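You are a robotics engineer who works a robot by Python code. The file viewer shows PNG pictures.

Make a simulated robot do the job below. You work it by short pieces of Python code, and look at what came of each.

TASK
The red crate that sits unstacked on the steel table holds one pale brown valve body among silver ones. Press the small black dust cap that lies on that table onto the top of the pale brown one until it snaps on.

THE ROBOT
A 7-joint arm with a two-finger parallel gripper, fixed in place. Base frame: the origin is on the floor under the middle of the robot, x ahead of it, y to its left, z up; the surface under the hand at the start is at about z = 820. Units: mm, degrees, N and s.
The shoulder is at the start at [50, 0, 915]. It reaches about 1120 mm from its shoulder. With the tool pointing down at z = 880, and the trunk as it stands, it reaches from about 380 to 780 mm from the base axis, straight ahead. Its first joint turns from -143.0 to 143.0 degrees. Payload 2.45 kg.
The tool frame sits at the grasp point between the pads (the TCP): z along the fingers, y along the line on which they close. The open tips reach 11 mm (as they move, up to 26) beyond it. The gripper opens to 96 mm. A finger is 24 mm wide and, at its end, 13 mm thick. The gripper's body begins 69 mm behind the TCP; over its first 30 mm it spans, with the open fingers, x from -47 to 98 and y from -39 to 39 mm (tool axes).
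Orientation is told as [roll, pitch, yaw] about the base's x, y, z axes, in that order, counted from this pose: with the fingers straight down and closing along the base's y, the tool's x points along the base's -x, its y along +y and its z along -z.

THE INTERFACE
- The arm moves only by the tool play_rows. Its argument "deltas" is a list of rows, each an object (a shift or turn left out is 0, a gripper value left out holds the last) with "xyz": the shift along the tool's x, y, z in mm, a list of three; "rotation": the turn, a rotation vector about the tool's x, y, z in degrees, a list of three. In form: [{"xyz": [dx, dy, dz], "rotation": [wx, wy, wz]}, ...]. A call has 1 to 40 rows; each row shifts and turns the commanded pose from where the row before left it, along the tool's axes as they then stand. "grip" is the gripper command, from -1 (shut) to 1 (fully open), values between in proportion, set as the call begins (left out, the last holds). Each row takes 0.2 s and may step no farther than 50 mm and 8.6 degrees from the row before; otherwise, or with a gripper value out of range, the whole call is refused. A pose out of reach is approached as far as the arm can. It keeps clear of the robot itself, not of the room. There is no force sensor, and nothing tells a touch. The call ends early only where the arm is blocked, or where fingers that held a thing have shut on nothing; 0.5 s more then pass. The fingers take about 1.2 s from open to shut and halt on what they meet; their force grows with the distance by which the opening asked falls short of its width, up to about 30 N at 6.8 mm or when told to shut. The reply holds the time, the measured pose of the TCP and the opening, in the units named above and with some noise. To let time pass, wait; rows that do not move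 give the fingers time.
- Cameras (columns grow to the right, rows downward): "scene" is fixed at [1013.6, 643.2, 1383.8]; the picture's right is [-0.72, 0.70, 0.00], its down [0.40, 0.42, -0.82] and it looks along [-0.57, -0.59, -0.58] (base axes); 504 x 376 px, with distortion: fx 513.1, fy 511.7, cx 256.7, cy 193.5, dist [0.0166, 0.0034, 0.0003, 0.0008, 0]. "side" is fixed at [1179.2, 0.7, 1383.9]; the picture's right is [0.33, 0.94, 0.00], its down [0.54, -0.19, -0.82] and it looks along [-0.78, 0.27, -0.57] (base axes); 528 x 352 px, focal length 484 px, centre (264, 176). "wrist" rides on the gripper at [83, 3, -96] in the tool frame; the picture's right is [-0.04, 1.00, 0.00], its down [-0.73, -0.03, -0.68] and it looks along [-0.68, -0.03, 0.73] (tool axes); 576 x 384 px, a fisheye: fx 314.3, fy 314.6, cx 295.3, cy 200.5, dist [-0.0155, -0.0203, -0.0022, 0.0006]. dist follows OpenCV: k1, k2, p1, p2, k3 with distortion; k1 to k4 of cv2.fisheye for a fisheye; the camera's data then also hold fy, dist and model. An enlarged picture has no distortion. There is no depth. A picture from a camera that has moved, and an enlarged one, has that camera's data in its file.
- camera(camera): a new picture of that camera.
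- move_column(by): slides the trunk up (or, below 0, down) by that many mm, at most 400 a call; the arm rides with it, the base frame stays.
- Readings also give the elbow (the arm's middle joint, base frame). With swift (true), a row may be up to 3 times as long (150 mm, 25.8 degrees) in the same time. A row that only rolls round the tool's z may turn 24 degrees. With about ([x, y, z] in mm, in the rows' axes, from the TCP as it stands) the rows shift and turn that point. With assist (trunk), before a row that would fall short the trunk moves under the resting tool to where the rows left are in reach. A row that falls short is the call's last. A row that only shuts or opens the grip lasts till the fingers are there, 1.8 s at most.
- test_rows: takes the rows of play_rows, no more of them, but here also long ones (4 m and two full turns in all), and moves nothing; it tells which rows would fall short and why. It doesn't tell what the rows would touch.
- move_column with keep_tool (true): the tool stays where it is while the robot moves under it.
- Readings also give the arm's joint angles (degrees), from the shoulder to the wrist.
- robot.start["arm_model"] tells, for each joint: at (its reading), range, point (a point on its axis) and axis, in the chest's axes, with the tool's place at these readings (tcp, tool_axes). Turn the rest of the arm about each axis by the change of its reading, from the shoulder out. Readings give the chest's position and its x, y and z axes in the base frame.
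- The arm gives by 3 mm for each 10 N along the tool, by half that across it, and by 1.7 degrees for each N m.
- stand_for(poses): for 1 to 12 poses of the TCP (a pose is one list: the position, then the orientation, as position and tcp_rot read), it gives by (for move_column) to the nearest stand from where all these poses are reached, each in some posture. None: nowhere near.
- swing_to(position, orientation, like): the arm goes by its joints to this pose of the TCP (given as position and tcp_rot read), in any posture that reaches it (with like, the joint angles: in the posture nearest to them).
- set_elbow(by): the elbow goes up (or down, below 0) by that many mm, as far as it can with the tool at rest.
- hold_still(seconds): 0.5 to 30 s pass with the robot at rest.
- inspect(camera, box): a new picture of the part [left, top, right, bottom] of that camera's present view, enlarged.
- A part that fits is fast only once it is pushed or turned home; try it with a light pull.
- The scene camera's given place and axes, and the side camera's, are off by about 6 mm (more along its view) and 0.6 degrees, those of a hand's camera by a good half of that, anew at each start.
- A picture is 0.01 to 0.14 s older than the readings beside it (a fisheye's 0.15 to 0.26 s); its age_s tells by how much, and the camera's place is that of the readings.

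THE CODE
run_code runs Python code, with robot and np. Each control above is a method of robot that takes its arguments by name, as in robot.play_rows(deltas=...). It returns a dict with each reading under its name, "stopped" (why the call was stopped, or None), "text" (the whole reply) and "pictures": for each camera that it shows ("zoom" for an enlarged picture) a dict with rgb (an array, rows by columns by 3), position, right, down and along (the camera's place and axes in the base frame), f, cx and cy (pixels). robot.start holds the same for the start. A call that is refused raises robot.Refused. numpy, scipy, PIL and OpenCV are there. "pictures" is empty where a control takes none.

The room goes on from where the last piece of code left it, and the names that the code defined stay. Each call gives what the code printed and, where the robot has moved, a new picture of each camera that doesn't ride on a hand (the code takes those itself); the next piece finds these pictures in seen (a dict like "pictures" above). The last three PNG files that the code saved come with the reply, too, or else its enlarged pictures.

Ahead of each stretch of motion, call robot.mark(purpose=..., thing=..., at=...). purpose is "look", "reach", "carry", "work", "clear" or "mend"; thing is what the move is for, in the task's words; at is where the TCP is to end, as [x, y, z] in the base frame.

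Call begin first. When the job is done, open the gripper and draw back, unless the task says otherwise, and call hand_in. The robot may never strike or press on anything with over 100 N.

Request:
begin()

```text
The code runs in /workdir/runs/start0.
time_s: 0.0
position: [585.2, -4.4, 1097.5]
tcp_rot: [0.1, 0.1, 0.0]
width: 95.8
joint angles: [-1.3, 9.5, 1.2, 16.4, -2.2, 28.6, 0.3]
elbow: [360.9, -5.0, 1416.5]
trunk travel left (down, up): [-575.0, 65.0]
chest position: [-0.1, -0.8, 1001.5]
chest axes: [[1.0, -0.0002, 0.0], [0.0002, 1.0, -0.0001], [0.0, 0.0001, 1.0]]
at 0 s; pictures: scene, side
```

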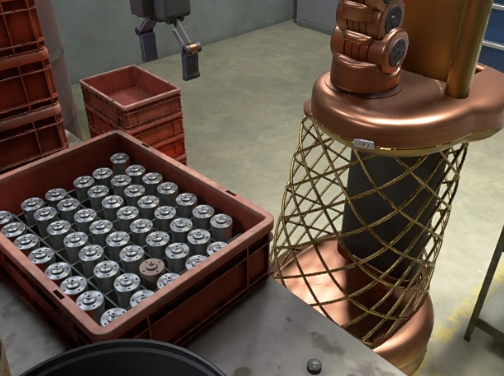

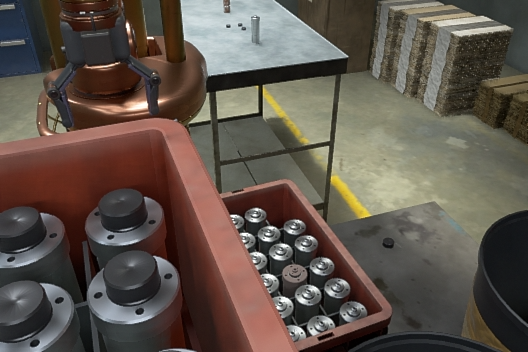

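```python
from PIL import Image
import cv2
print({k:v for k,v in robot.start.items() if k not in('pictures',)})
def save(p,n,s=1):
    im=Image.fromarray(p['rgb'])
    if s!=1: im=im.resize((int(im.width*s),int(im.height*s)),Image.LANCZOS)
    im.save(n)
def meta(p): return {k:v for k,v in p.items() if k!='rgb'}
for k,p in robot.start['pictures'].items(): print(k,meta(p))
w0=robot.camera(camera='wrist')['pictures']['wrist']; print(meta(w0)); save(w0,'w0.png',2)
sc_cap=robot.inspect(camera='scene',box=[272,313,356,376])['pictures']['zoom']; print(meta(sc_cap),sc_cap['rgb'].shape); save(sc_cap,'a.png',2)
si_cap=robot.inspect(camera='side',box=[345,213,433,272])['pictures']['zoom']; print(meta(si_cap),si_cap['rgb'].shape); save(si_cap,'b.png',2)
```

```text
{'stopped': None, 'text': 'time_s: 0.0\nposition: [585.2, -4.4, 1097.5]\ntcp_rot: [0.1, 0.1, 0.0]\nwidth: 95.8\njoint angles: [-1.3, 9.5, 1.2, 16.4, -2.2, 28.6, 0.3]\nelbow: [360.9, -5.0, 1416.5]\ntrunk travel left (down, up): [-575.0, 65.0]\nchest position: [-0.1, -0.8, 1001.5]\nchest axes: [[1.0, -0.0002, 0.0], [0.0002, 1.0, -0.0001], [0.0, 0.0001, 1.0]]', 'time_s': 0.0, 'position': [585.2, -4.4, 1097.5], 'tcp_rot': [0.1, 0.1, 0.0], 'width': 95.8, 'joint angles': [-1.3, 9.5, 1.2, 16.4, -2.2, 28.6, 0.3], 'elbow': [360.9, -5.0, 1416.5], 'trunk travel left (down, up)': [-575.0, 65.0], 'chest position': [-0.1, -0.8, 1001.5], 'chest axes': [[1.0, -0.0002, 0.0], [0.0002, 1.0, -0.0001], [0.0, 0.0001, 1.0]], 'arm_model': {'at': [-1.29, 9.45, 1.23, 16.42, -2.17, 28.65, 0.29], 'range': [[-141.0, 141.0], [-24.0, 37.0], [-36.0, 36.0], [-17.0, 37.0], [-164.0, 164.0], [-39.0, 39.0], [-172.0, 172.0]], 'point': [[50.0, -0.1, -84.9], [84.0, 0.7, 134.8], [150.2, 0.6, 257.4], [361.6, -4.9, 416.6], [431.2, -4.6, 411.7], [584.9, -3.9, 308.5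], [585.0, -3.9, 248.5]], 'axis': [[0.0, 0.0001, -1.0], [-0.0675, 2.9992, 0.0003], [1.7595, 0.0397, -0.95], [-0.0084, 3.9971, 0.1514], [0.9975, 0.0048, -0.0705], [-0.0143, 3.0, 0.0004], [0.0004, 0.0001, -1.0]], 'slides': [False, False, False, False, False, False, False], 'tcp': [585.0, -3.8, 96.9], 'tool_axes': [[-1.0, 0.0003, -0.0004], [0.0003, 1.0, 0.0001], [0.0004, 0.0001, -1.0]]}}
scene {'position': array([1013.6,  643.2, 1383.8]), 'right': array([-0.7188,  0.6952,  0.    ]), 'down': array([ 0.4025,  0.4162, -0.8153]), 'along': array([-0.5668, -0.5861, -0.579 ]), 'f': 513.1, 'cx': 256.7, 'cy': 193.5, 'fy': 511.7, 'dist': array([0.0166, 0.0034, 0.0003, 0.0008, 0.    ]), 'model': 'radial', 'age_s': 0.023}
wrist {'position': array([5.0130e+02, 1.0000e-01, 1.1934e+03]), 'right': array([ 4.040e-02,  9.992e-01, -1.000e-04]), 'down': array([ 0.7336, -0.0296,  0.679 ]), 'along': array([ 0.6784, -0.0275, -0.7342]), 'f': 314.3, 'cx': 295.3, 'cy': 200.5, 'fy': 314.6, 'dist': array([-0.0155, -0.0203, -0.0022,  0.0006]), 'model': 'fisheye', 'age_s': 0.22}
side {'position': array([1.1792e+03, 7.0000e-01, 1.3839e+03]), 'right': array([0.334 , 0.9426, 0.    ]), 'down': array([ 0.5364, -0.1901, -0.8223]), 'along': array([-0.7751,  0.2746, -0.5691]), 'f': 483.6, 'cx': 264.0, 'cy': 176.0, 'age_s': 0.043}
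{'position': array([5.0130e+02, 1.0000e-01, 1.1934e+03]), 'right': array([ 4.040e-02,  9.992e-01, -1.000e-04]), 'down': array([ 0.7336, -0.0296,  0.679 ]), 'along': array([ 0.6784, -0.0275, -0.7342]), 'f': 314.3, 'cx': 295.3, 'cy': 200.5, 'fy': 314.6, 'dist': array([-0.0155, -0.0203, -0.0022,  0.0006]), 'model': 'fisheye', 'age_s': 0.22}
{'position': array([1013.6,  643.2, 1383.8]), 'right': array([-0.7188,  0.6952,  0.    ]), 'down': array([ 0.4025,  0.4162, -0.8153]), 'along': array([-0.5668, -0.5861, -0.579 ]), 'f': 3067.6, 'cx': -89.8, 'cy': -715.0, 'age_s': 0.023} (376, 504, 3)
{'position': array([1.1792e+03, 7.0000e-01, 1.3839e+03]), 'right': array([0.334 , 0.9426, 0.    ]), 'down': array([ 0.5364, -0.1901, -0.8223]), 'along': array([-0.7751,  0.2746, -0.5691]), 'f': 2884.9, 'cx': -481.8, 'cy': -220.7, 'age_s': 0.043} (352, 528, 3)
at 0 s; pictures: w0.png, a.png, b.png
```

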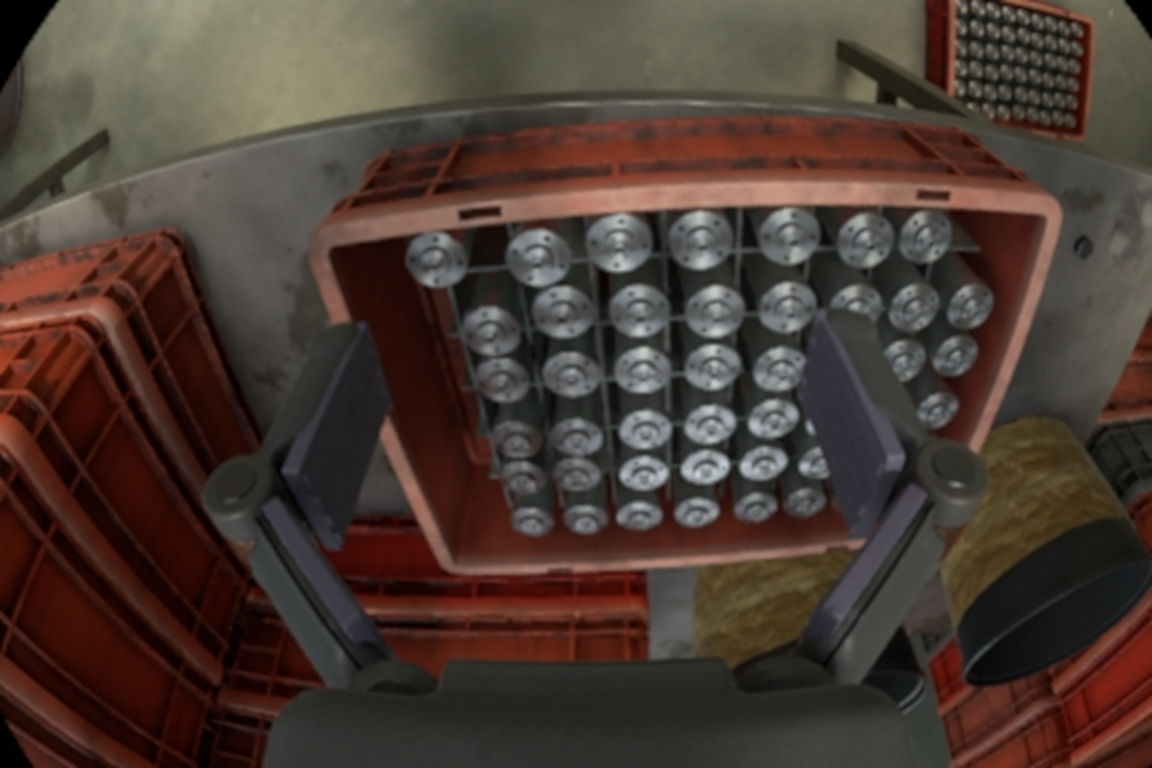

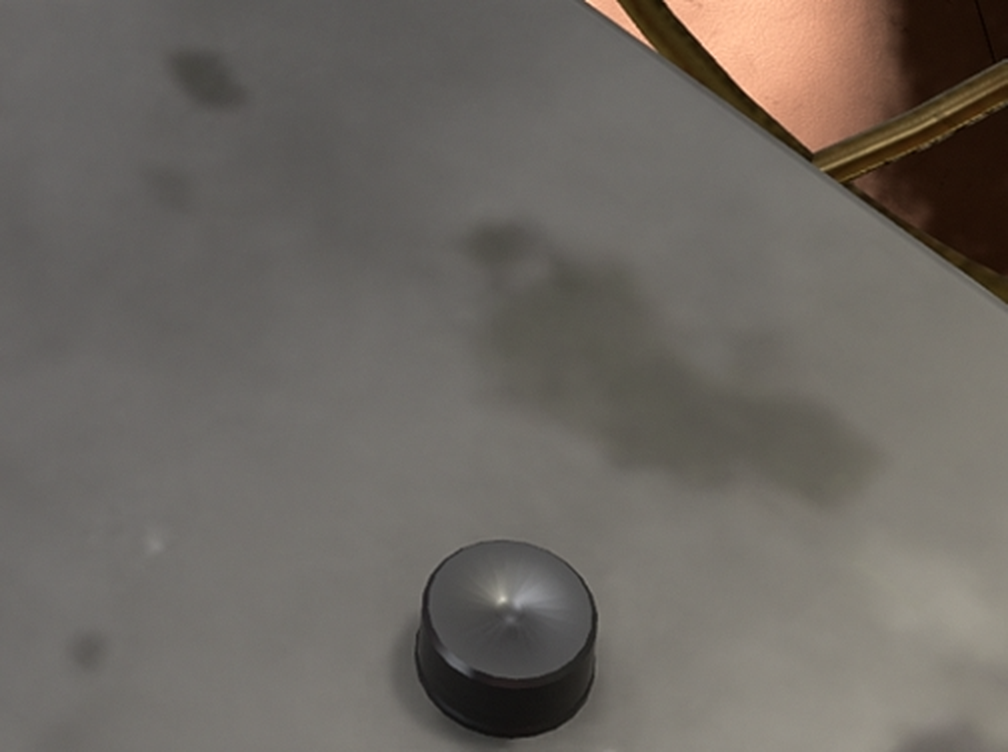

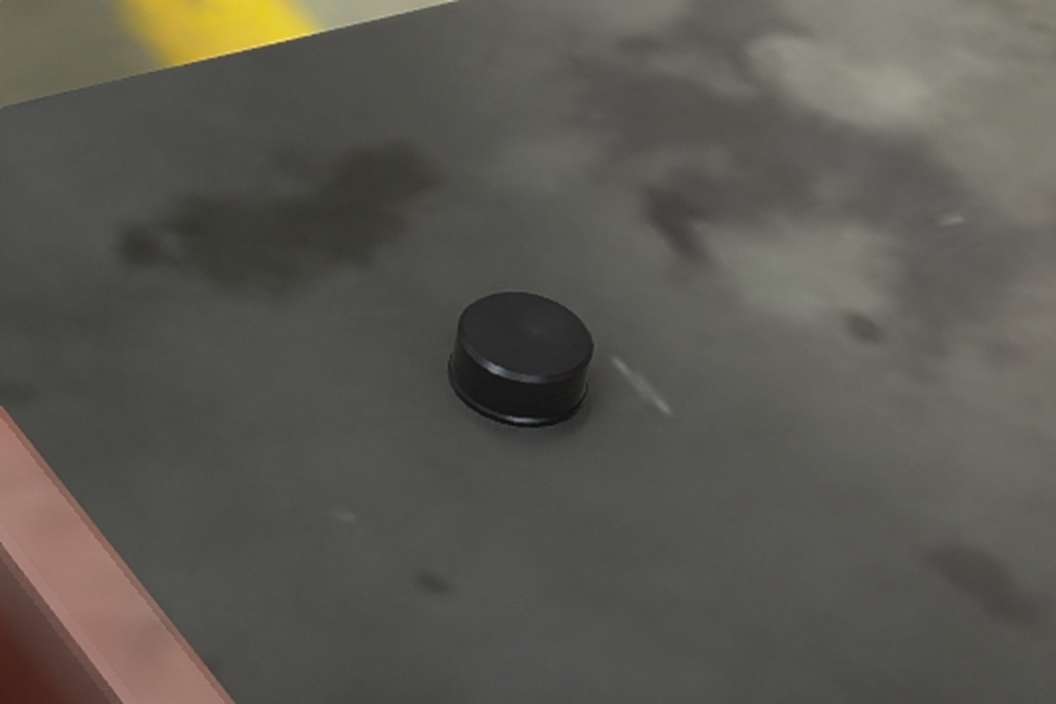

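```python
sc_b=robot.inspect(camera='scene',box=[110,238,194,301])['pictures']['zoom']; print(meta(sc_b)); save(sc_b,'a.png',2)
si_b=robot.inspect(camera='side',box=[250,247,338,306])['pictures']['zoom']; print(meta(si_b)); save(si_b,'b.png',2)
si_c=robot.inspect(camera='side',box=[20,170,260,330])['pictures']['zoom']; print(meta(si_c)); save(si_c,'c.png',2)
```

```text
{'position': array([1013.6,  643.2, 1383.8]), 'right': array([-0.7188,  0.6952,  0.    ]), 'down': array([ 0.4025,  0.4162, -0.8153]), 'along': array([-0.5668, -0.5861, -0.579 ]), 'f': 3055.7, 'cx': 874.8, 'cy': -265.3, 'age_s': 0.023}
{'position': array([1.1792e+03, 7.0000e-01, 1.3839e+03]), 'right': array([0.334 , 0.9426, 0.    ]), 'down': array([ 0.5364, -0.1901, -0.8223]), 'along': array([-0.7751,  0.2746, -0.5691]), 'f': 2884.9, 'cx': 85.0, 'cy': -423.6, 'age_s': 0.043}
{'position': array([1.1792e+03, 7.0000e-01, 1.3839e+03]), 'right': array([0.334 , 0.9426, 0.    ]), 'down': array([ 0.5364, -0.1901, -0.8223]), 'along': array([-0.7751,  0.2746, -0.5691]), 'f': 1063.8, 'cx': 536.8, 'cy': 13.2, 'age_s': 0.043}
at 0 s; pictures: a.png, b.png, c.png
```

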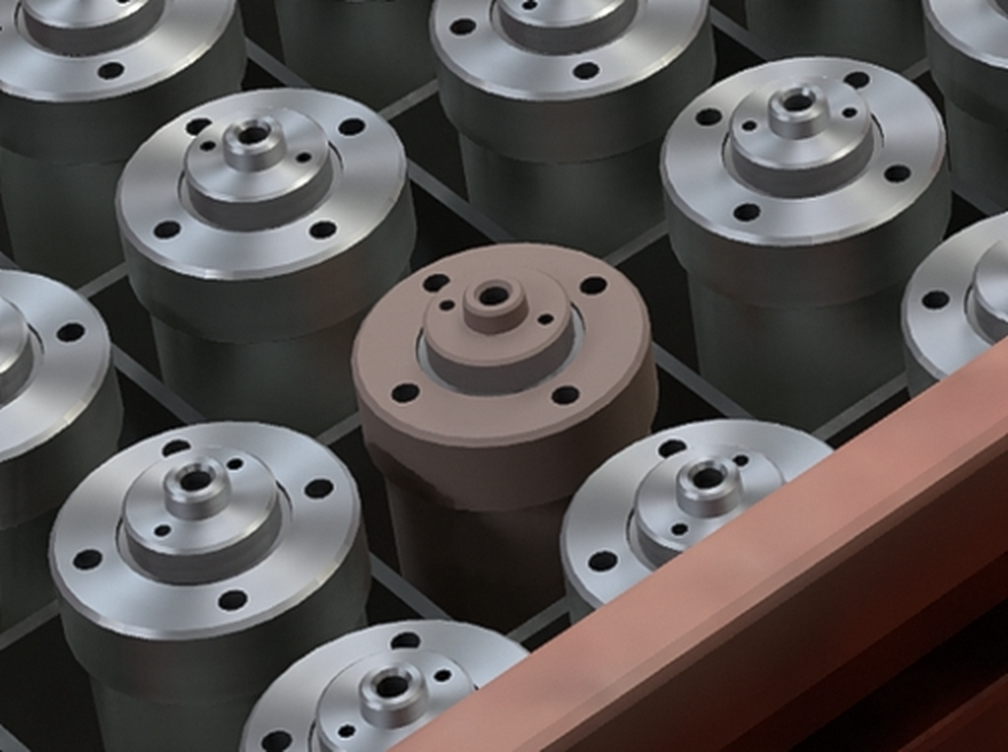

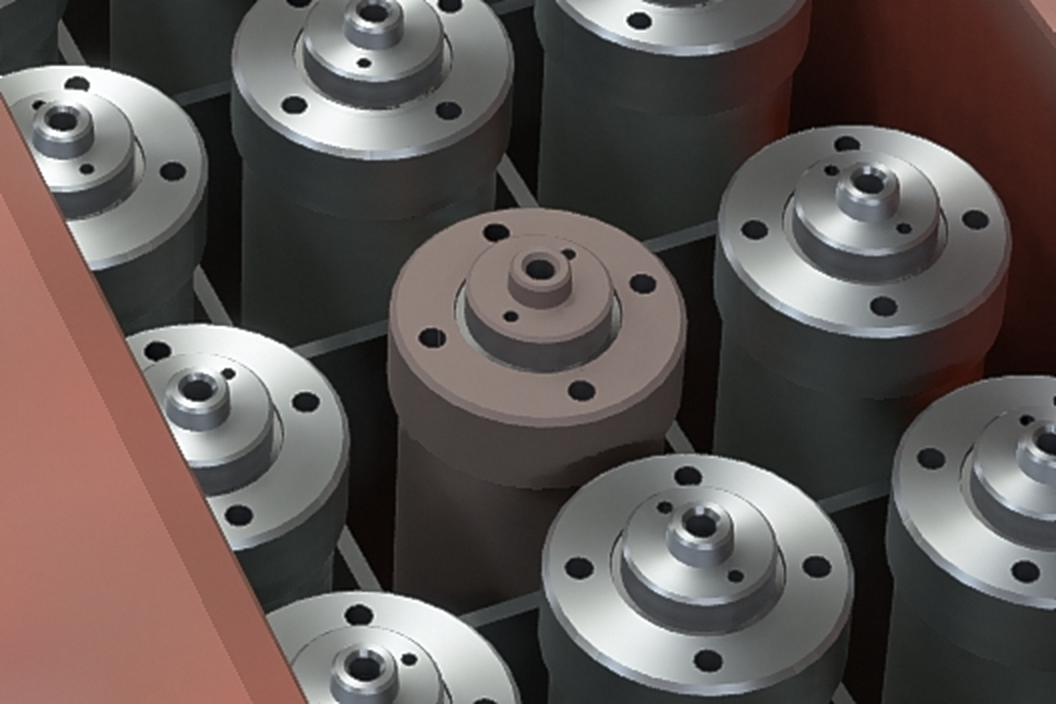

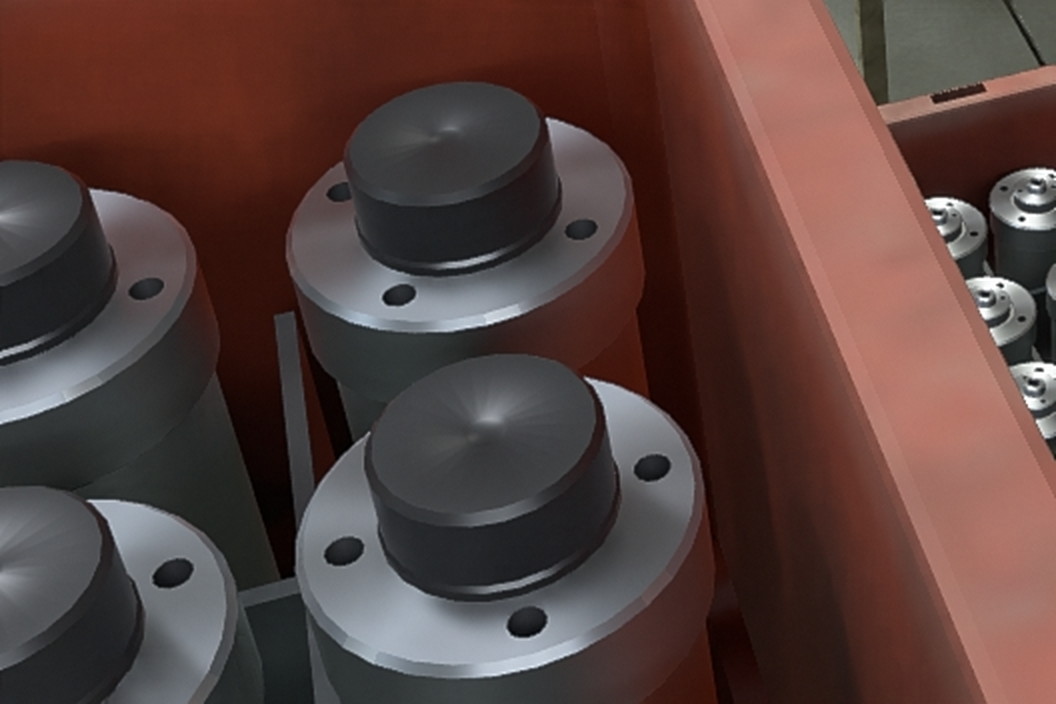

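```python
def ray(p,u,v):
    x=(u-p['cx'])/p['f']; y=(v-p['cy'])/p.get('fy',p['f'])
    if 'dist' in p and p.get('model')=='fisheye':
        q=cv2.fisheye.undistortPoints(np.array([[[x,y]]],float),np.eye(3),np.array(p['dist'],float))[0,0]; x,y=q
    elif 'dist' in p:
        q=cv2.undistortPoints(np.array([[[x,y]]],float),np.eye(3),np.array(p['dist'],float))[0,0]; x,y=q
    d=np.array(p['along'])+x*np.array(p['right'])+y*np.array(p['down'])
    return np.array(p['position'],float),d/np.linalg.norm(d)
def tri(rs):
    A=np.zeros((3,3));b=np.zeros(3)
    for o,d in rs:
        M=np.eye(3)-np.outer(d,d);A+=M;b+=M@o
    X=np.linalg.solve(A,b)
    return X,[np.linalg.norm(np.cross(X-o,d)) for o,d in rs]
def onz(r,z):
    o,d=r; return o+d*(z-o[2])/d[2]
def proj(p,X):
    X=np.atleast_2d(np.array(X,float))-np.array(p['position'])
    c=np.c_[X@np.array(p['right']),X@np.array(p['down']),X@np.array(p['along'])]
    x=c[:,0]/c[:,2];y=c[:,1]/c[:,2]
    if p.get('model')=='fisheye':
        r=np.hypot(c[:,0],c[:,1]);t=np.arctan2(r,c[:,2]);k=p['dist'];td=t*(1+k[0]*t**2+k[1]*t**4+k[2]*t**6+k[3]*t**8);x=c[:,0]/r*td;y=c[:,1]/r*td
    elif 'dist' in p:
        k=p['dist'];r2=x*x+y*y;s=1+k[0]*r2+k[1]*r2*r2
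        x,y=x*s+2*k[2]*x*y+k[3]*(r2+2*x*x),y*s+k[2]*(r2+2*y*y)+2*k[3]*x*y
    return np.c_[x*p['f']+p['cx'],y*p.get('fy',p['f'])+p['cy']]
np.set_printoptions(precision=2,suppress=True)
print('cap top',tri([ray(sc_cap,509/2,608/2),ray(si_cap,526/2,334/2)]))
print('nipple',tri([ray(sc_b,494/2,294/2),ray(si_b,540/2,267/2)]))
for a,b in [((405,393),(432,337)),((566,395),(581,390)),((594,286),(643,284)),((436,283),(496,232))]:
    print('hole',tri([ray(sc_b,a[0]/2,a[1]/2),ray(si_b,b[0]/2,b[1]/2)]))
for a,b in [((447,305),(511,317)),((546,319),(569,254))]:
    print('small',tri([ray(sc_b,a[0]/2,a[1]/2),ray(si_b,b[0]/2,b[1]/2)]))
wz1=robot.inspect(camera='wrist',box=[480,92,576,156])['pictures']['zoom']; print(meta(wz1)); save(wz1,'a.png',2)
wz2=robot.inspect(camera='wrist',box=[370,95,520,225])['pictures']['zoom']; print(meta(wz2)); save(wz2,'b.png',2)
sg=robot.inspect(camera='side',box=[35,35,175,135])['pictures']['zoom']; print(meta(sg)); save(sg,'c.png',2)
```

```text
cap top (array([677.76, 401.8 , 830.05]), [np.float64(0.9283599608387708), np.float64(0.9283599608387946)])
nipple (array([767.29, 190.38, 920.99]), [np.float64(1.1611839611587293), np.float64(1.1611839611584347)])
hole (array([770.4 , 179.92, 908.8 ]), [np.float64(7.421115436840431), np.float64(7.421115436840467)])
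hole (array([765.46, 194.97, 903.03]), [np.float64(2.542595083090858), np.float64(2.5425950830908675)])
hole (array([764.85, 200.82, 920.18]), [np.float64(4.866194019370368), np.float64(4.866194019370564)])
hole (array([769.36, 185.93, 925.4 ]), [np.float64(4.684282133939823), np.float64(4.684282133939634)])
small (array([770.65, 185.62, 918.25]), [np.float64(1.0938736454447062), np.float64(1.0938736454446607)])
small (array([764.16, 195.23, 918.42]), [np.float64(1.1086159537196252), np.float64(1.108615953719574)])
{'position': array([ 501.3,    0.1, 1193.4]), 'right': array([ 0.04,  1.  , -0.  ]), 'down': array([ 0.73, -0.03,  0.68]), 'along': array([ 0.68, -0.03, -0.73]), 'f': 763.8, 'cx': -518.9, 'cy': 561.6, 'age_s': 0.22}
{'position': array([ 501.3,    0.1, 1193.4]), 'right': array([ 0.04,  1.  , -0.  ]), 'down': array([ 0.73, -0.03,  0.68]), 'along': array([ 0.68, -0.03, -0.73]), 'f': 824.9, 'cx': -200.7, 'cy': 429.9, 'age_s': 0.22}
{'position': array([1179.2,    0.7, 1383.9]), 'right': array([0.33, 0.94, 0.  ]), 'down': array([ 0.54, -0.19, -0.82]), 'along': array([-0.78,  0.27, -0.57]), 'f': 1702.1, 'cx': 823.7, 'cy': 496.3, 'age_s': 0.043}
at 0 s; pictures: a.png, b.png, c.png
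```

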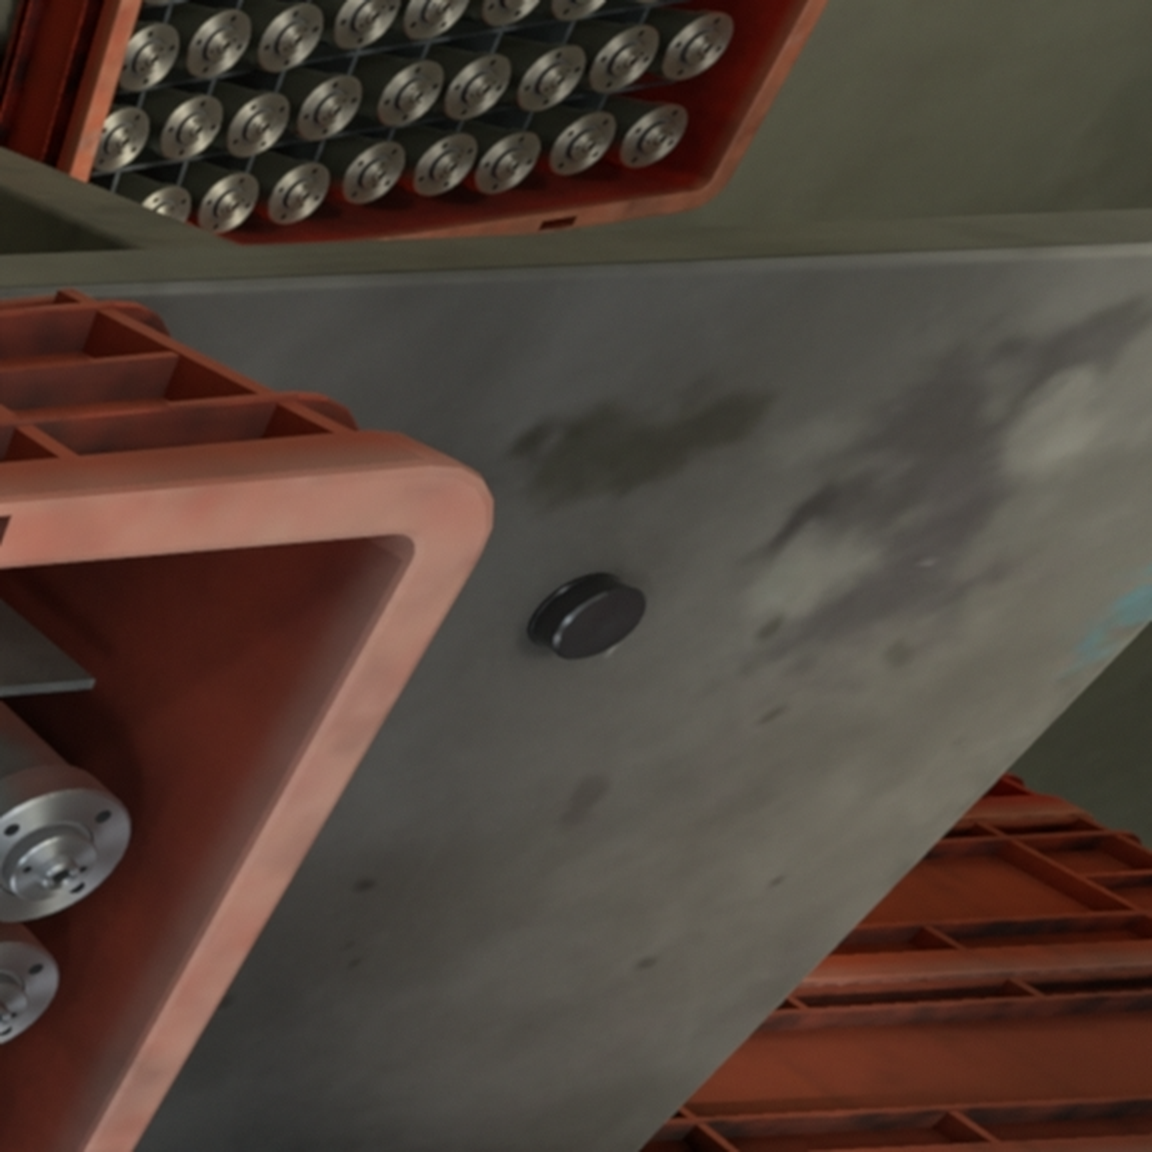

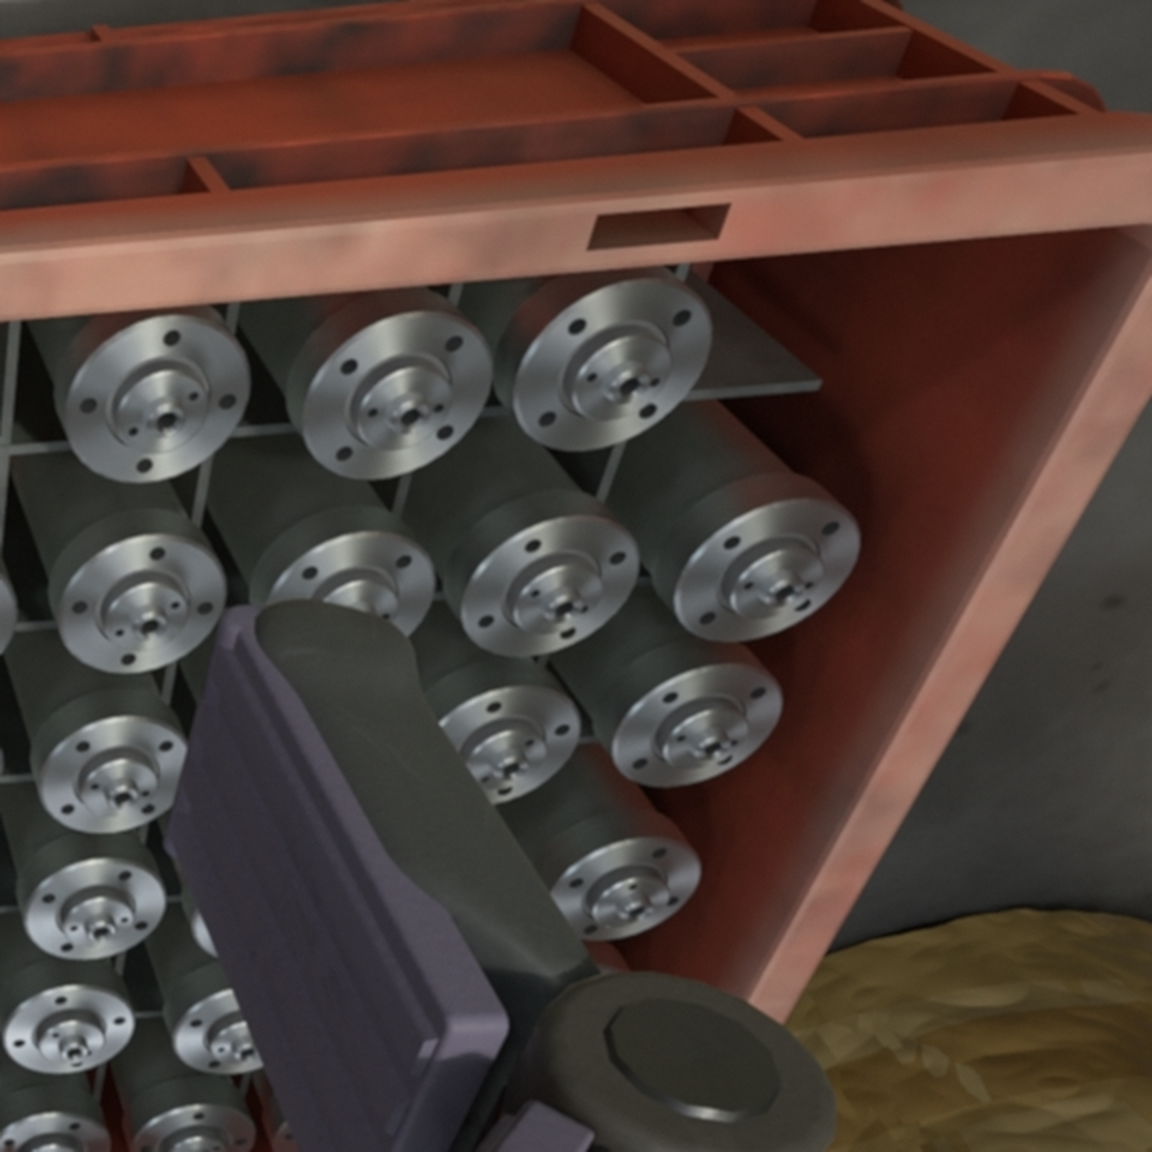

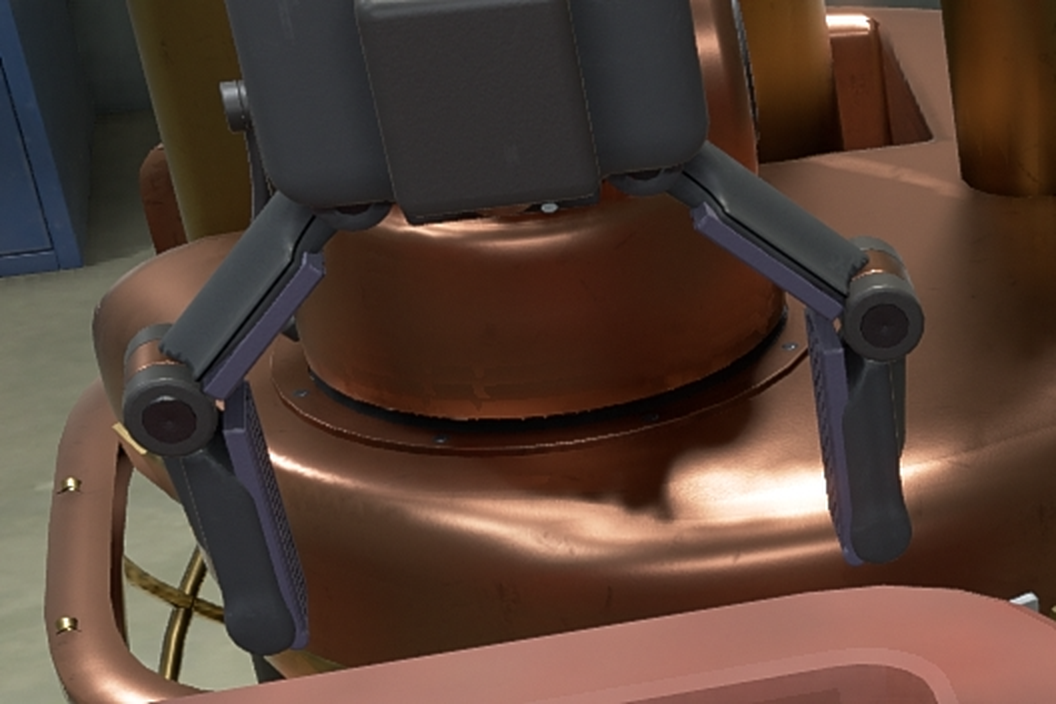

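```python
print('cap top 3',tri([ray(sc_cap,509/2,608/2),ray(si_cap,526/2,334/2),ray(wz1,601/2,623/2)]))
for a,b in [((405,393),(581,390)),((566,395),(643,284)),((594,286),(496,232)),((436,283),(432,337))]:
    print('hole',tri([ray(sc_b,a[0]/2,a[1]/2),ray(si_b,b[0]/2,b[1]/2)]))
S=robot.start['pictures']
print('crate corner',tri([ray(S['scene'],271,217),ray(S['side'],290,180),ray(w0,527,102)]))
print('crate corner2',tri([ray(S['scene'],97,336),ray(S['side'],389,313)]))
print(robot.stand_for(poses=[[678,402,848,0,0,0],[678,402,1000,0,0,0],[767,190,1000,0,0,0],[767,190,925,0,0,0]])['text'])
from scipy.spatial.transform import Rotation as Rot
R0=np.diag([-1.,1,-1])
def Rtool(rpy): return Rot.from_euler('xyz',rpy,degrees=True).as_matrix()@R0
pts=np.array([[585,-4,1097.5],[678,402,1000],[678,402,848],[678,402,1000],[767,190,1000],[767,190,925],[767,190,1050]])
rows=[{'xyz':(R0.T@d).tolist()} for d in np.diff(pts,axis=0)]
print(robot.test_rows(deltas=rows)['text'])
save(robot.inspect(camera='scene',box=[0,150,336,376])['pictures']['zoom'],'a.png',2)
save(robot.inspect(camera='side',box=[220,150,528,352])['pictures']['zoom'],'b.png',2)
scg=robot.inspect(camera='scene',box=[110,0,230,90])['pictures']['zoom'];save(scg,'c.png',2)
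```

```text
cap top 3 (array([680.82, 400.54, 832.06]), [np.float64(2.6265430550148388), np.float64(1.9790971615320836), np.float64(3.1687554548055115)])
hole (array([779.83, 190.27, 914.32]), [np.float64(1.1387342913709853), np.float64(1.1387342913710605)])
hole (array([767.47, 202.9 , 914.38]), [np.float64(1.048730671008451), np.float64(1.0487306710086377)])
hole (array([754.87, 190.49, 914.36]), [np.float64(1.2761568908139604), np.float64(1.2761568908137537)])
hole (array([767.31, 177.82, 914.36]), [np.float64(1.2560598531903069), np.float64(1.2560598531904414)])
crate corner (array([603.54, 246.68, 939.33]), [np.float64(1.3150454984362874), np.float64(4.007832076671934), np.float64(4.41417667839597)])
crate corner2 (array([882.26, 260.  , 935.94]), [np.float64(2.467606754866932), np.float64(2.4676067548669733)])
by: None
would fall short: row 1, 2, 3, 4, 5, 6 (row 1: joint 6 at its end (1 is at the shoulder); short by 47.0 mm and 0.0 degrees; no clear posture reaches the last pose from here; it does with the tool turned by [11.0, -11.0, 0.0] degrees about the base axes; with assist the robot looks for a place from which the rows are in reach)
at 0 s; pictures: scene, side, a.png, b.png, c.png
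```

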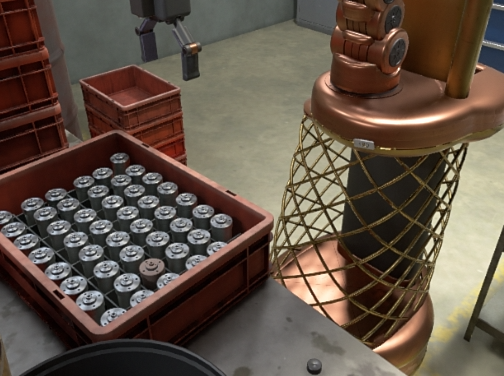

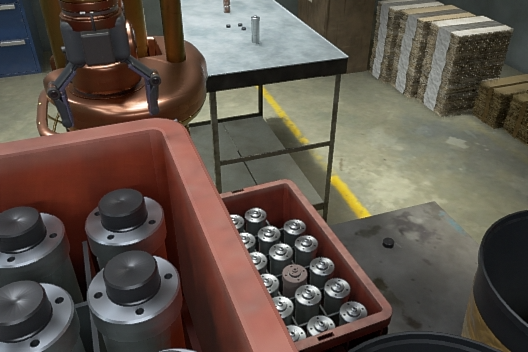

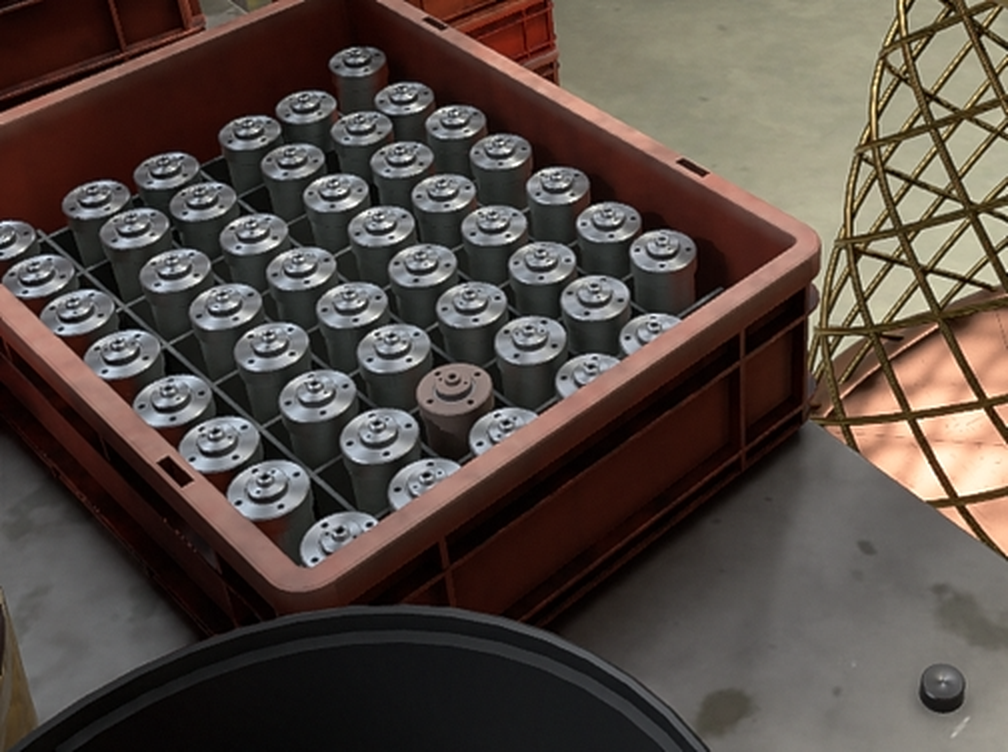

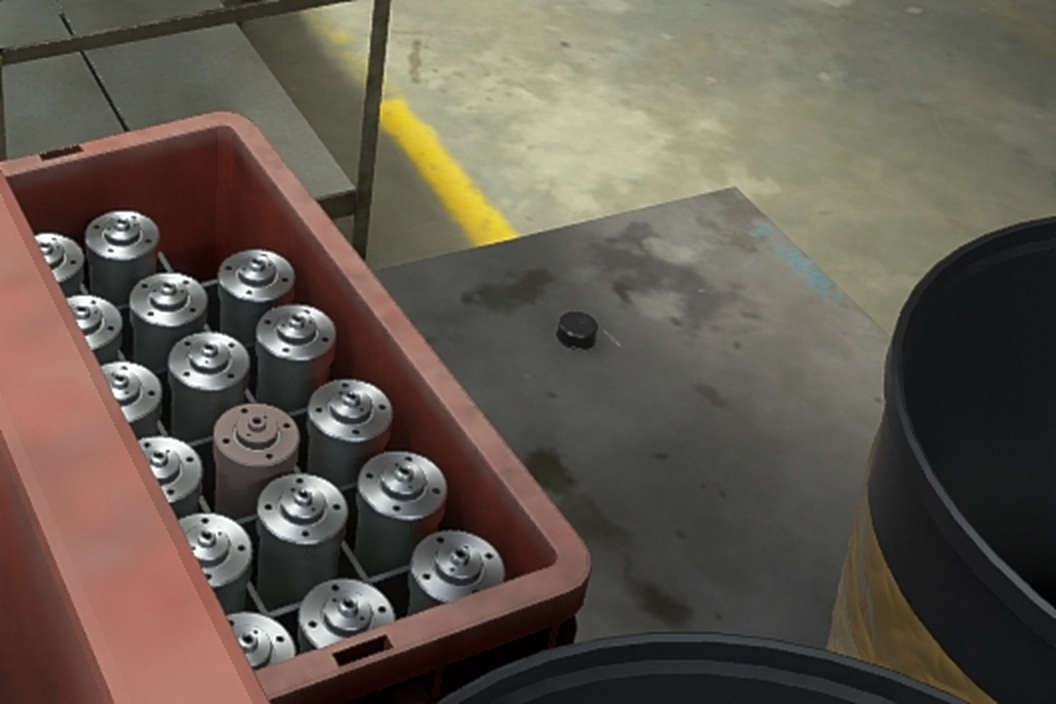

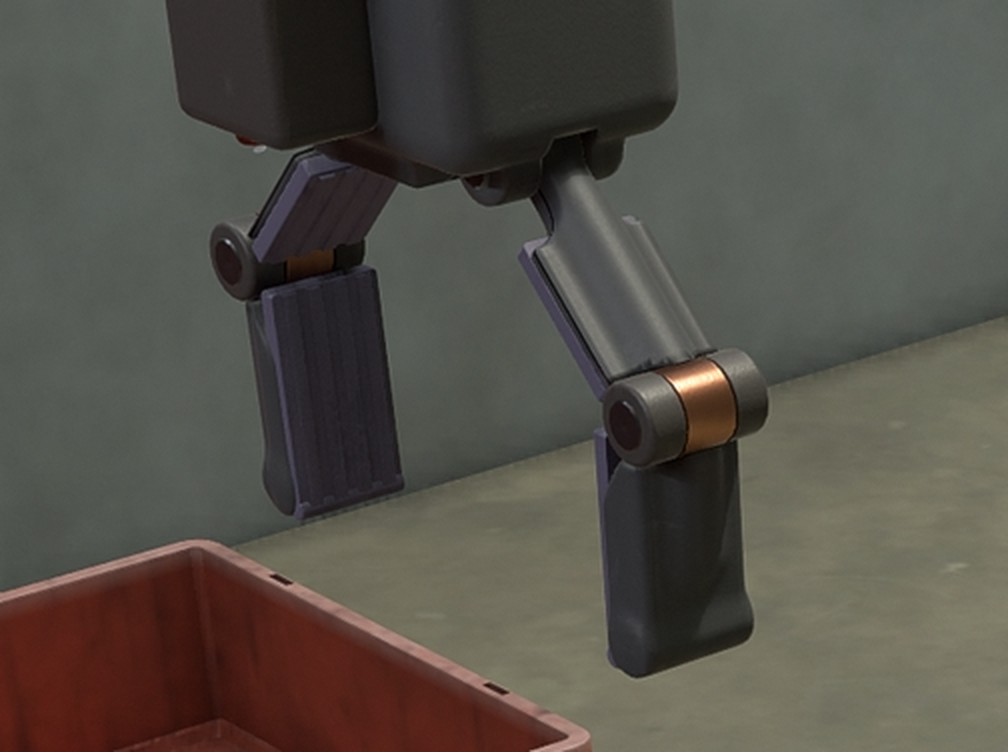

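```python
def sf(poses):
    r=robot.stand_for(poses=[list(map(float,p)) for p in poses]); return r.get('by')
for name,P,yaw in [('cap',[681,401,848],30),('capup',[681,401,985],30),('bodyup',[770,190,985],14),('body',[770,190,942],14)]:
    out=[]
    for t in [0,2,4,6,8,10,13,16,20]:
        R=Rtool([0,-t,yaw]); p=np.array(P)+np.array([0,0,-26])-R[:,2]*26
        out.append((t,sf([list(p)+[0,-t,yaw]])))
    print(name,out)
print(Rtool([0,-10,0]))
```

```text
cap [(0, 0.0), (2, 0.0), (4, 0.0), (6, 0.0), (8, 0.0), (10, 0.0), (13, 0.0), (16, 0.0), (20, 0.0)]
capup [(0, None), (2, None), (4, None), (6, 0.0), (8, 0.0), (10, 0.0), (13, 0.0), (16, 0.0), (20, 0.0)]
bodyup [(0, None), (2, None), (4, None), (6, 0.0), (8, 0.0), (10, 0.0), (13, 0.0), (16, 0.0), (20, 0.0)]
body [(0, None), (2, None), (4, 0.0), (6, 0.0), (8, 0.0), (10, 0.0), (13, 0.0), (16, 0.0), (20, 0.0)]
[[-0.98  0.    0.17]
 [ 0.    1.    0.  ]
 [-0.17  0.   -0.98]]
at 0 s; pictures: scene, side
```

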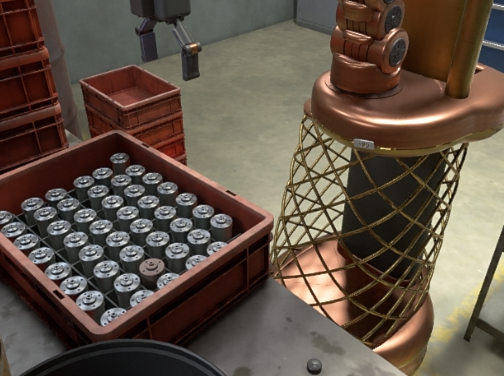

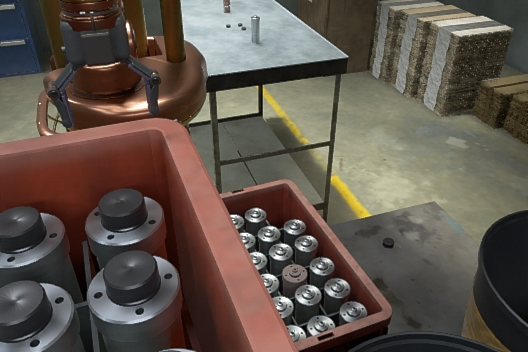

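```python
from scipy.spatial.transform import Slerp
def mkrows(p0,Ra,poses):
    rows=[];p=np.array(p0,float);R=Ra
    for q,Q in poses:
        rows.append({'xyz':(R.T@(np.array(q)-p)).tolist(),'rotation':Rot.from_matrix(R.T@Q).as_rotvec(degrees=True).tolist()})
        p=np.array(q,float);R=Q
    return rows
cmd_p=np.array(robot.start['position'],float);cmd_R=Rtool([0,0,0])
def tip2tcp(t,R): return np.array(t,float)-26*R[:,2]
for yawc,yawb in [(0,0),(10,10),(15,0),(30,14)]:
  for t in [5,6,7,8,10]:
    Rc=Rtool([0,-t,yawc]);Rb=Rtool([0,-t,yawb])
    poses=[(tip2tcp(a,R),R) for a,R in [([650,380,960],Rc),([681,401,850],Rc),([681,401,822],Rc),([681,380,950],Rc),([730,280,970],Rb),([772,190,950],Rb),([772,190,935],Rb),([772,190,905],Rb)]]
    print(yawc,yawb,t,robot.test_rows(deltas=mkrows(cmd_p,cmd_R,poses))['text'][:200])
```

```text
0 0 5 every row is in reach
0 0 6 every row is in reach
0 0 7 every row is in reach
0 0 8 every row is in reach
0 0 10 every row is in reach
10 10 5 every row is in reach
10 10 6 every row is in reach
10 10 7 every row is in reach
10 10 8 every row is in reach
10 10 10 every row is in reach
15 0 5 every row is in reach
15 0 6 every row is in reach
15 0 7 every row is in reach
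15 0 8 every row is in reach
15 0 10 every row is in reach
30 14 5 every row is in reach
30 14 6 every row is in reach
30 14 7 every row is in reach
30 14 8 every row is in reach
30 14 10 every row is in reach
at 0 s; pictures: scene, side
```

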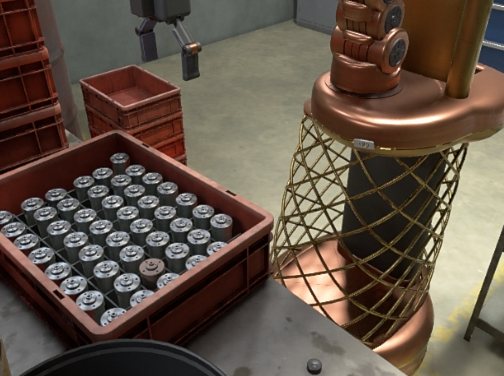

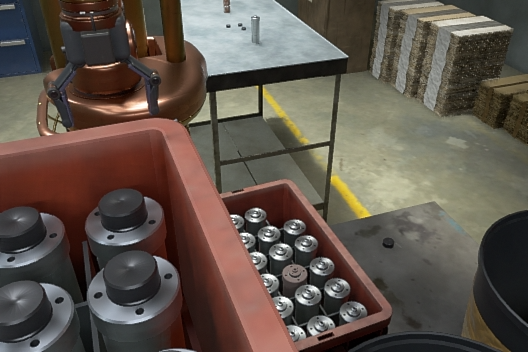

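```python
Rw=Rtool([0,-6,0])
def bez(P,n=400):
    from math import comb
    P=np.array(P,float);k=len(P)-1;t=np.linspace(0,1,n)[:,None]
    return sum(comb(k,i)*t**i*(1-t)**(k-i)*P[i] for i in range(k+1))
def timed(curve,n):
    s=np.r_[0,np.cumsum(np.linalg.norm(np.diff(curve,axis=0),axis=1))]
    u=np.linspace(0,1,n+1)[1:];e=0.5-0.5*np.cos(np.pi*u)
    return np.array([np.interp(e*s[-1],s,curve[:,i]) for i in range(3)]).T,e
log=[]
def play(poses,grip=None):
    global cmd_p,cmd_R
    rows=mkrows(cmd_p,cmd_R,poses)
    kw={} if grip is None else {'grip':grip}
    r=robot.play_rows(deltas=rows,**kw)
    cmd_p,cmd_R=np.array(poses[-1][0],float),poses[-1][1]
    log.append((cmd_p.copy(),r))
    print('cmd',cmd_p,'\n',r['text'],'\nstopped',r['stopped'])
    return r
goal=tip2tcp([681,401,852],Rw)
pts,e=timed(bez([cmd_p,[635,240,1080],goal+[0,0,150],goal]),18)
sl=Slerp([0,1],Rot.from_matrix([cmd_R,Rw]))
poses=[(p,sl(min(1,x/0.6)).as_matrix()) for p,x in zip(pts,e)]
print(pts)
t=robot.test_rows(deltas=mkrows(cmd_p,cmd_R,poses))['text'];print(t)
if 'every row' in t:
    robot.mark(purpose='reach',thing='small black dust cap',at=tip2tcp([681,401,824],Rw).tolist())
    r=play(poses,grip=-0.25)
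    def box(p,X,w,h):
        u,v=proj(p,X)[0];H,W=p['rgb'].shape[:2]
        l=int(np.clip(round(u-w/2),0,W-w));t=int(np.clip(round(v-h/2),0,H-h));return [l,t,l+w,t+h]
    def zoom(cam,X,w,h):
        p=S[cam] if cam!='wrist' else robot.camera(camera='wrist')['pictures']['wrist']
        return robot.inspect(camera=cam,box=box(p,X,w,h))['pictures']['zoom']
    h1={'scene':zoom('scene',[679,401,850],84,63),'side':zoom('side',[679,401,850],88,59),'wrist':zoom('wrist',[681,401,845],140,140)}
    for k,n in zip(h1,'abc'): save(h1[k],n+'.png',2);print(meta(h1[k]))
```

```text
[[ 585.98   -0.56 1097.22]
 [ 588.32   10.86 1096.35]
 [ 592.17   29.48 1094.8 ]
 [ 597.45   54.71 1092.39]
 [ 604.04   85.74 1088.88]
 [ 611.8   121.55 1083.93]
 [ 620.5   160.93 1077.11]
 [ 629.9   202.49 1067.88]
 [ 639.65  244.62 1055.58]
 [ 649.33  285.45 1039.48]
 [ 658.4   322.78 1018.95]
 [ 666.19  354.07  993.88]
 [ 672.03  377.03  965.59]
 [ 675.66  391.05  937.22]
 [ 677.45  397.88  912.35]
 [ 678.12  400.39  893.46]
 [ 678.27  400.96  881.79]
 [ 678.28  401.    877.86]]
every row is in reach
cmd [678.28 401.   877.86] 
 time_s: 4.0
position: [678.3, 402.3, 875.7]
tcp_rot: [0.0, -5.9, -0.2]
width: 35.7
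joint angles: [-18.3, 27.0, -10.6, 0.7, -0.5, 30.3, 39.5]
elbow: [474.8, 260.4, 1162.1]
joints allow a turn about the tool's z of: [140.0, -210.0]
trunk travel left (down, up): [-575.0, 65.0]
chest position: [-0.0, -0.6, 1001.5]
chest axes: [[1.0, 0.0, -0.0001], [0.0, 1.0, -0.0003], [0.0001, 0.0003, 1.0]] 
stopped None
{'position': array([1013.6,  643.2, 1383.8]), 'right': array([-0.72,  0.7 ,  0.  ]), 'down': array([ 0.4 ,  0.42, -0.82]), 'along': array([-0.57, -0.59, -0.58]), 'f': 3067.6, 'cx': -95.7, 'cy': -715.0, 'age_s': 0.028}
{'position': array([1179.2,    0.7, 1383.9]), 'right': array([0.33, 0.94, 0.  ]), 'down': array([ 0.54, -0.19, -0.82]), 'along': array([-0.78,  0.27, -0.57]), 'f': 2884.9, 'cx': -493.7, 'cy': -167.1, 'age_s': 0.047}
{'position': array([586.3, 405.9, 963. ]), 'right': array([0.04, 1.  , 0.  ]), 'down': array([ 0.66, -0.03,  0.75]), 'along': array([ 0.75, -0.03, -0.66]), 'f': 1197.1, 'cx': 297.7, 'cy': 514.0, 'age_s': 0.225}
at 4 s; pictures: scene, side, a.png, b.png, c.png
```

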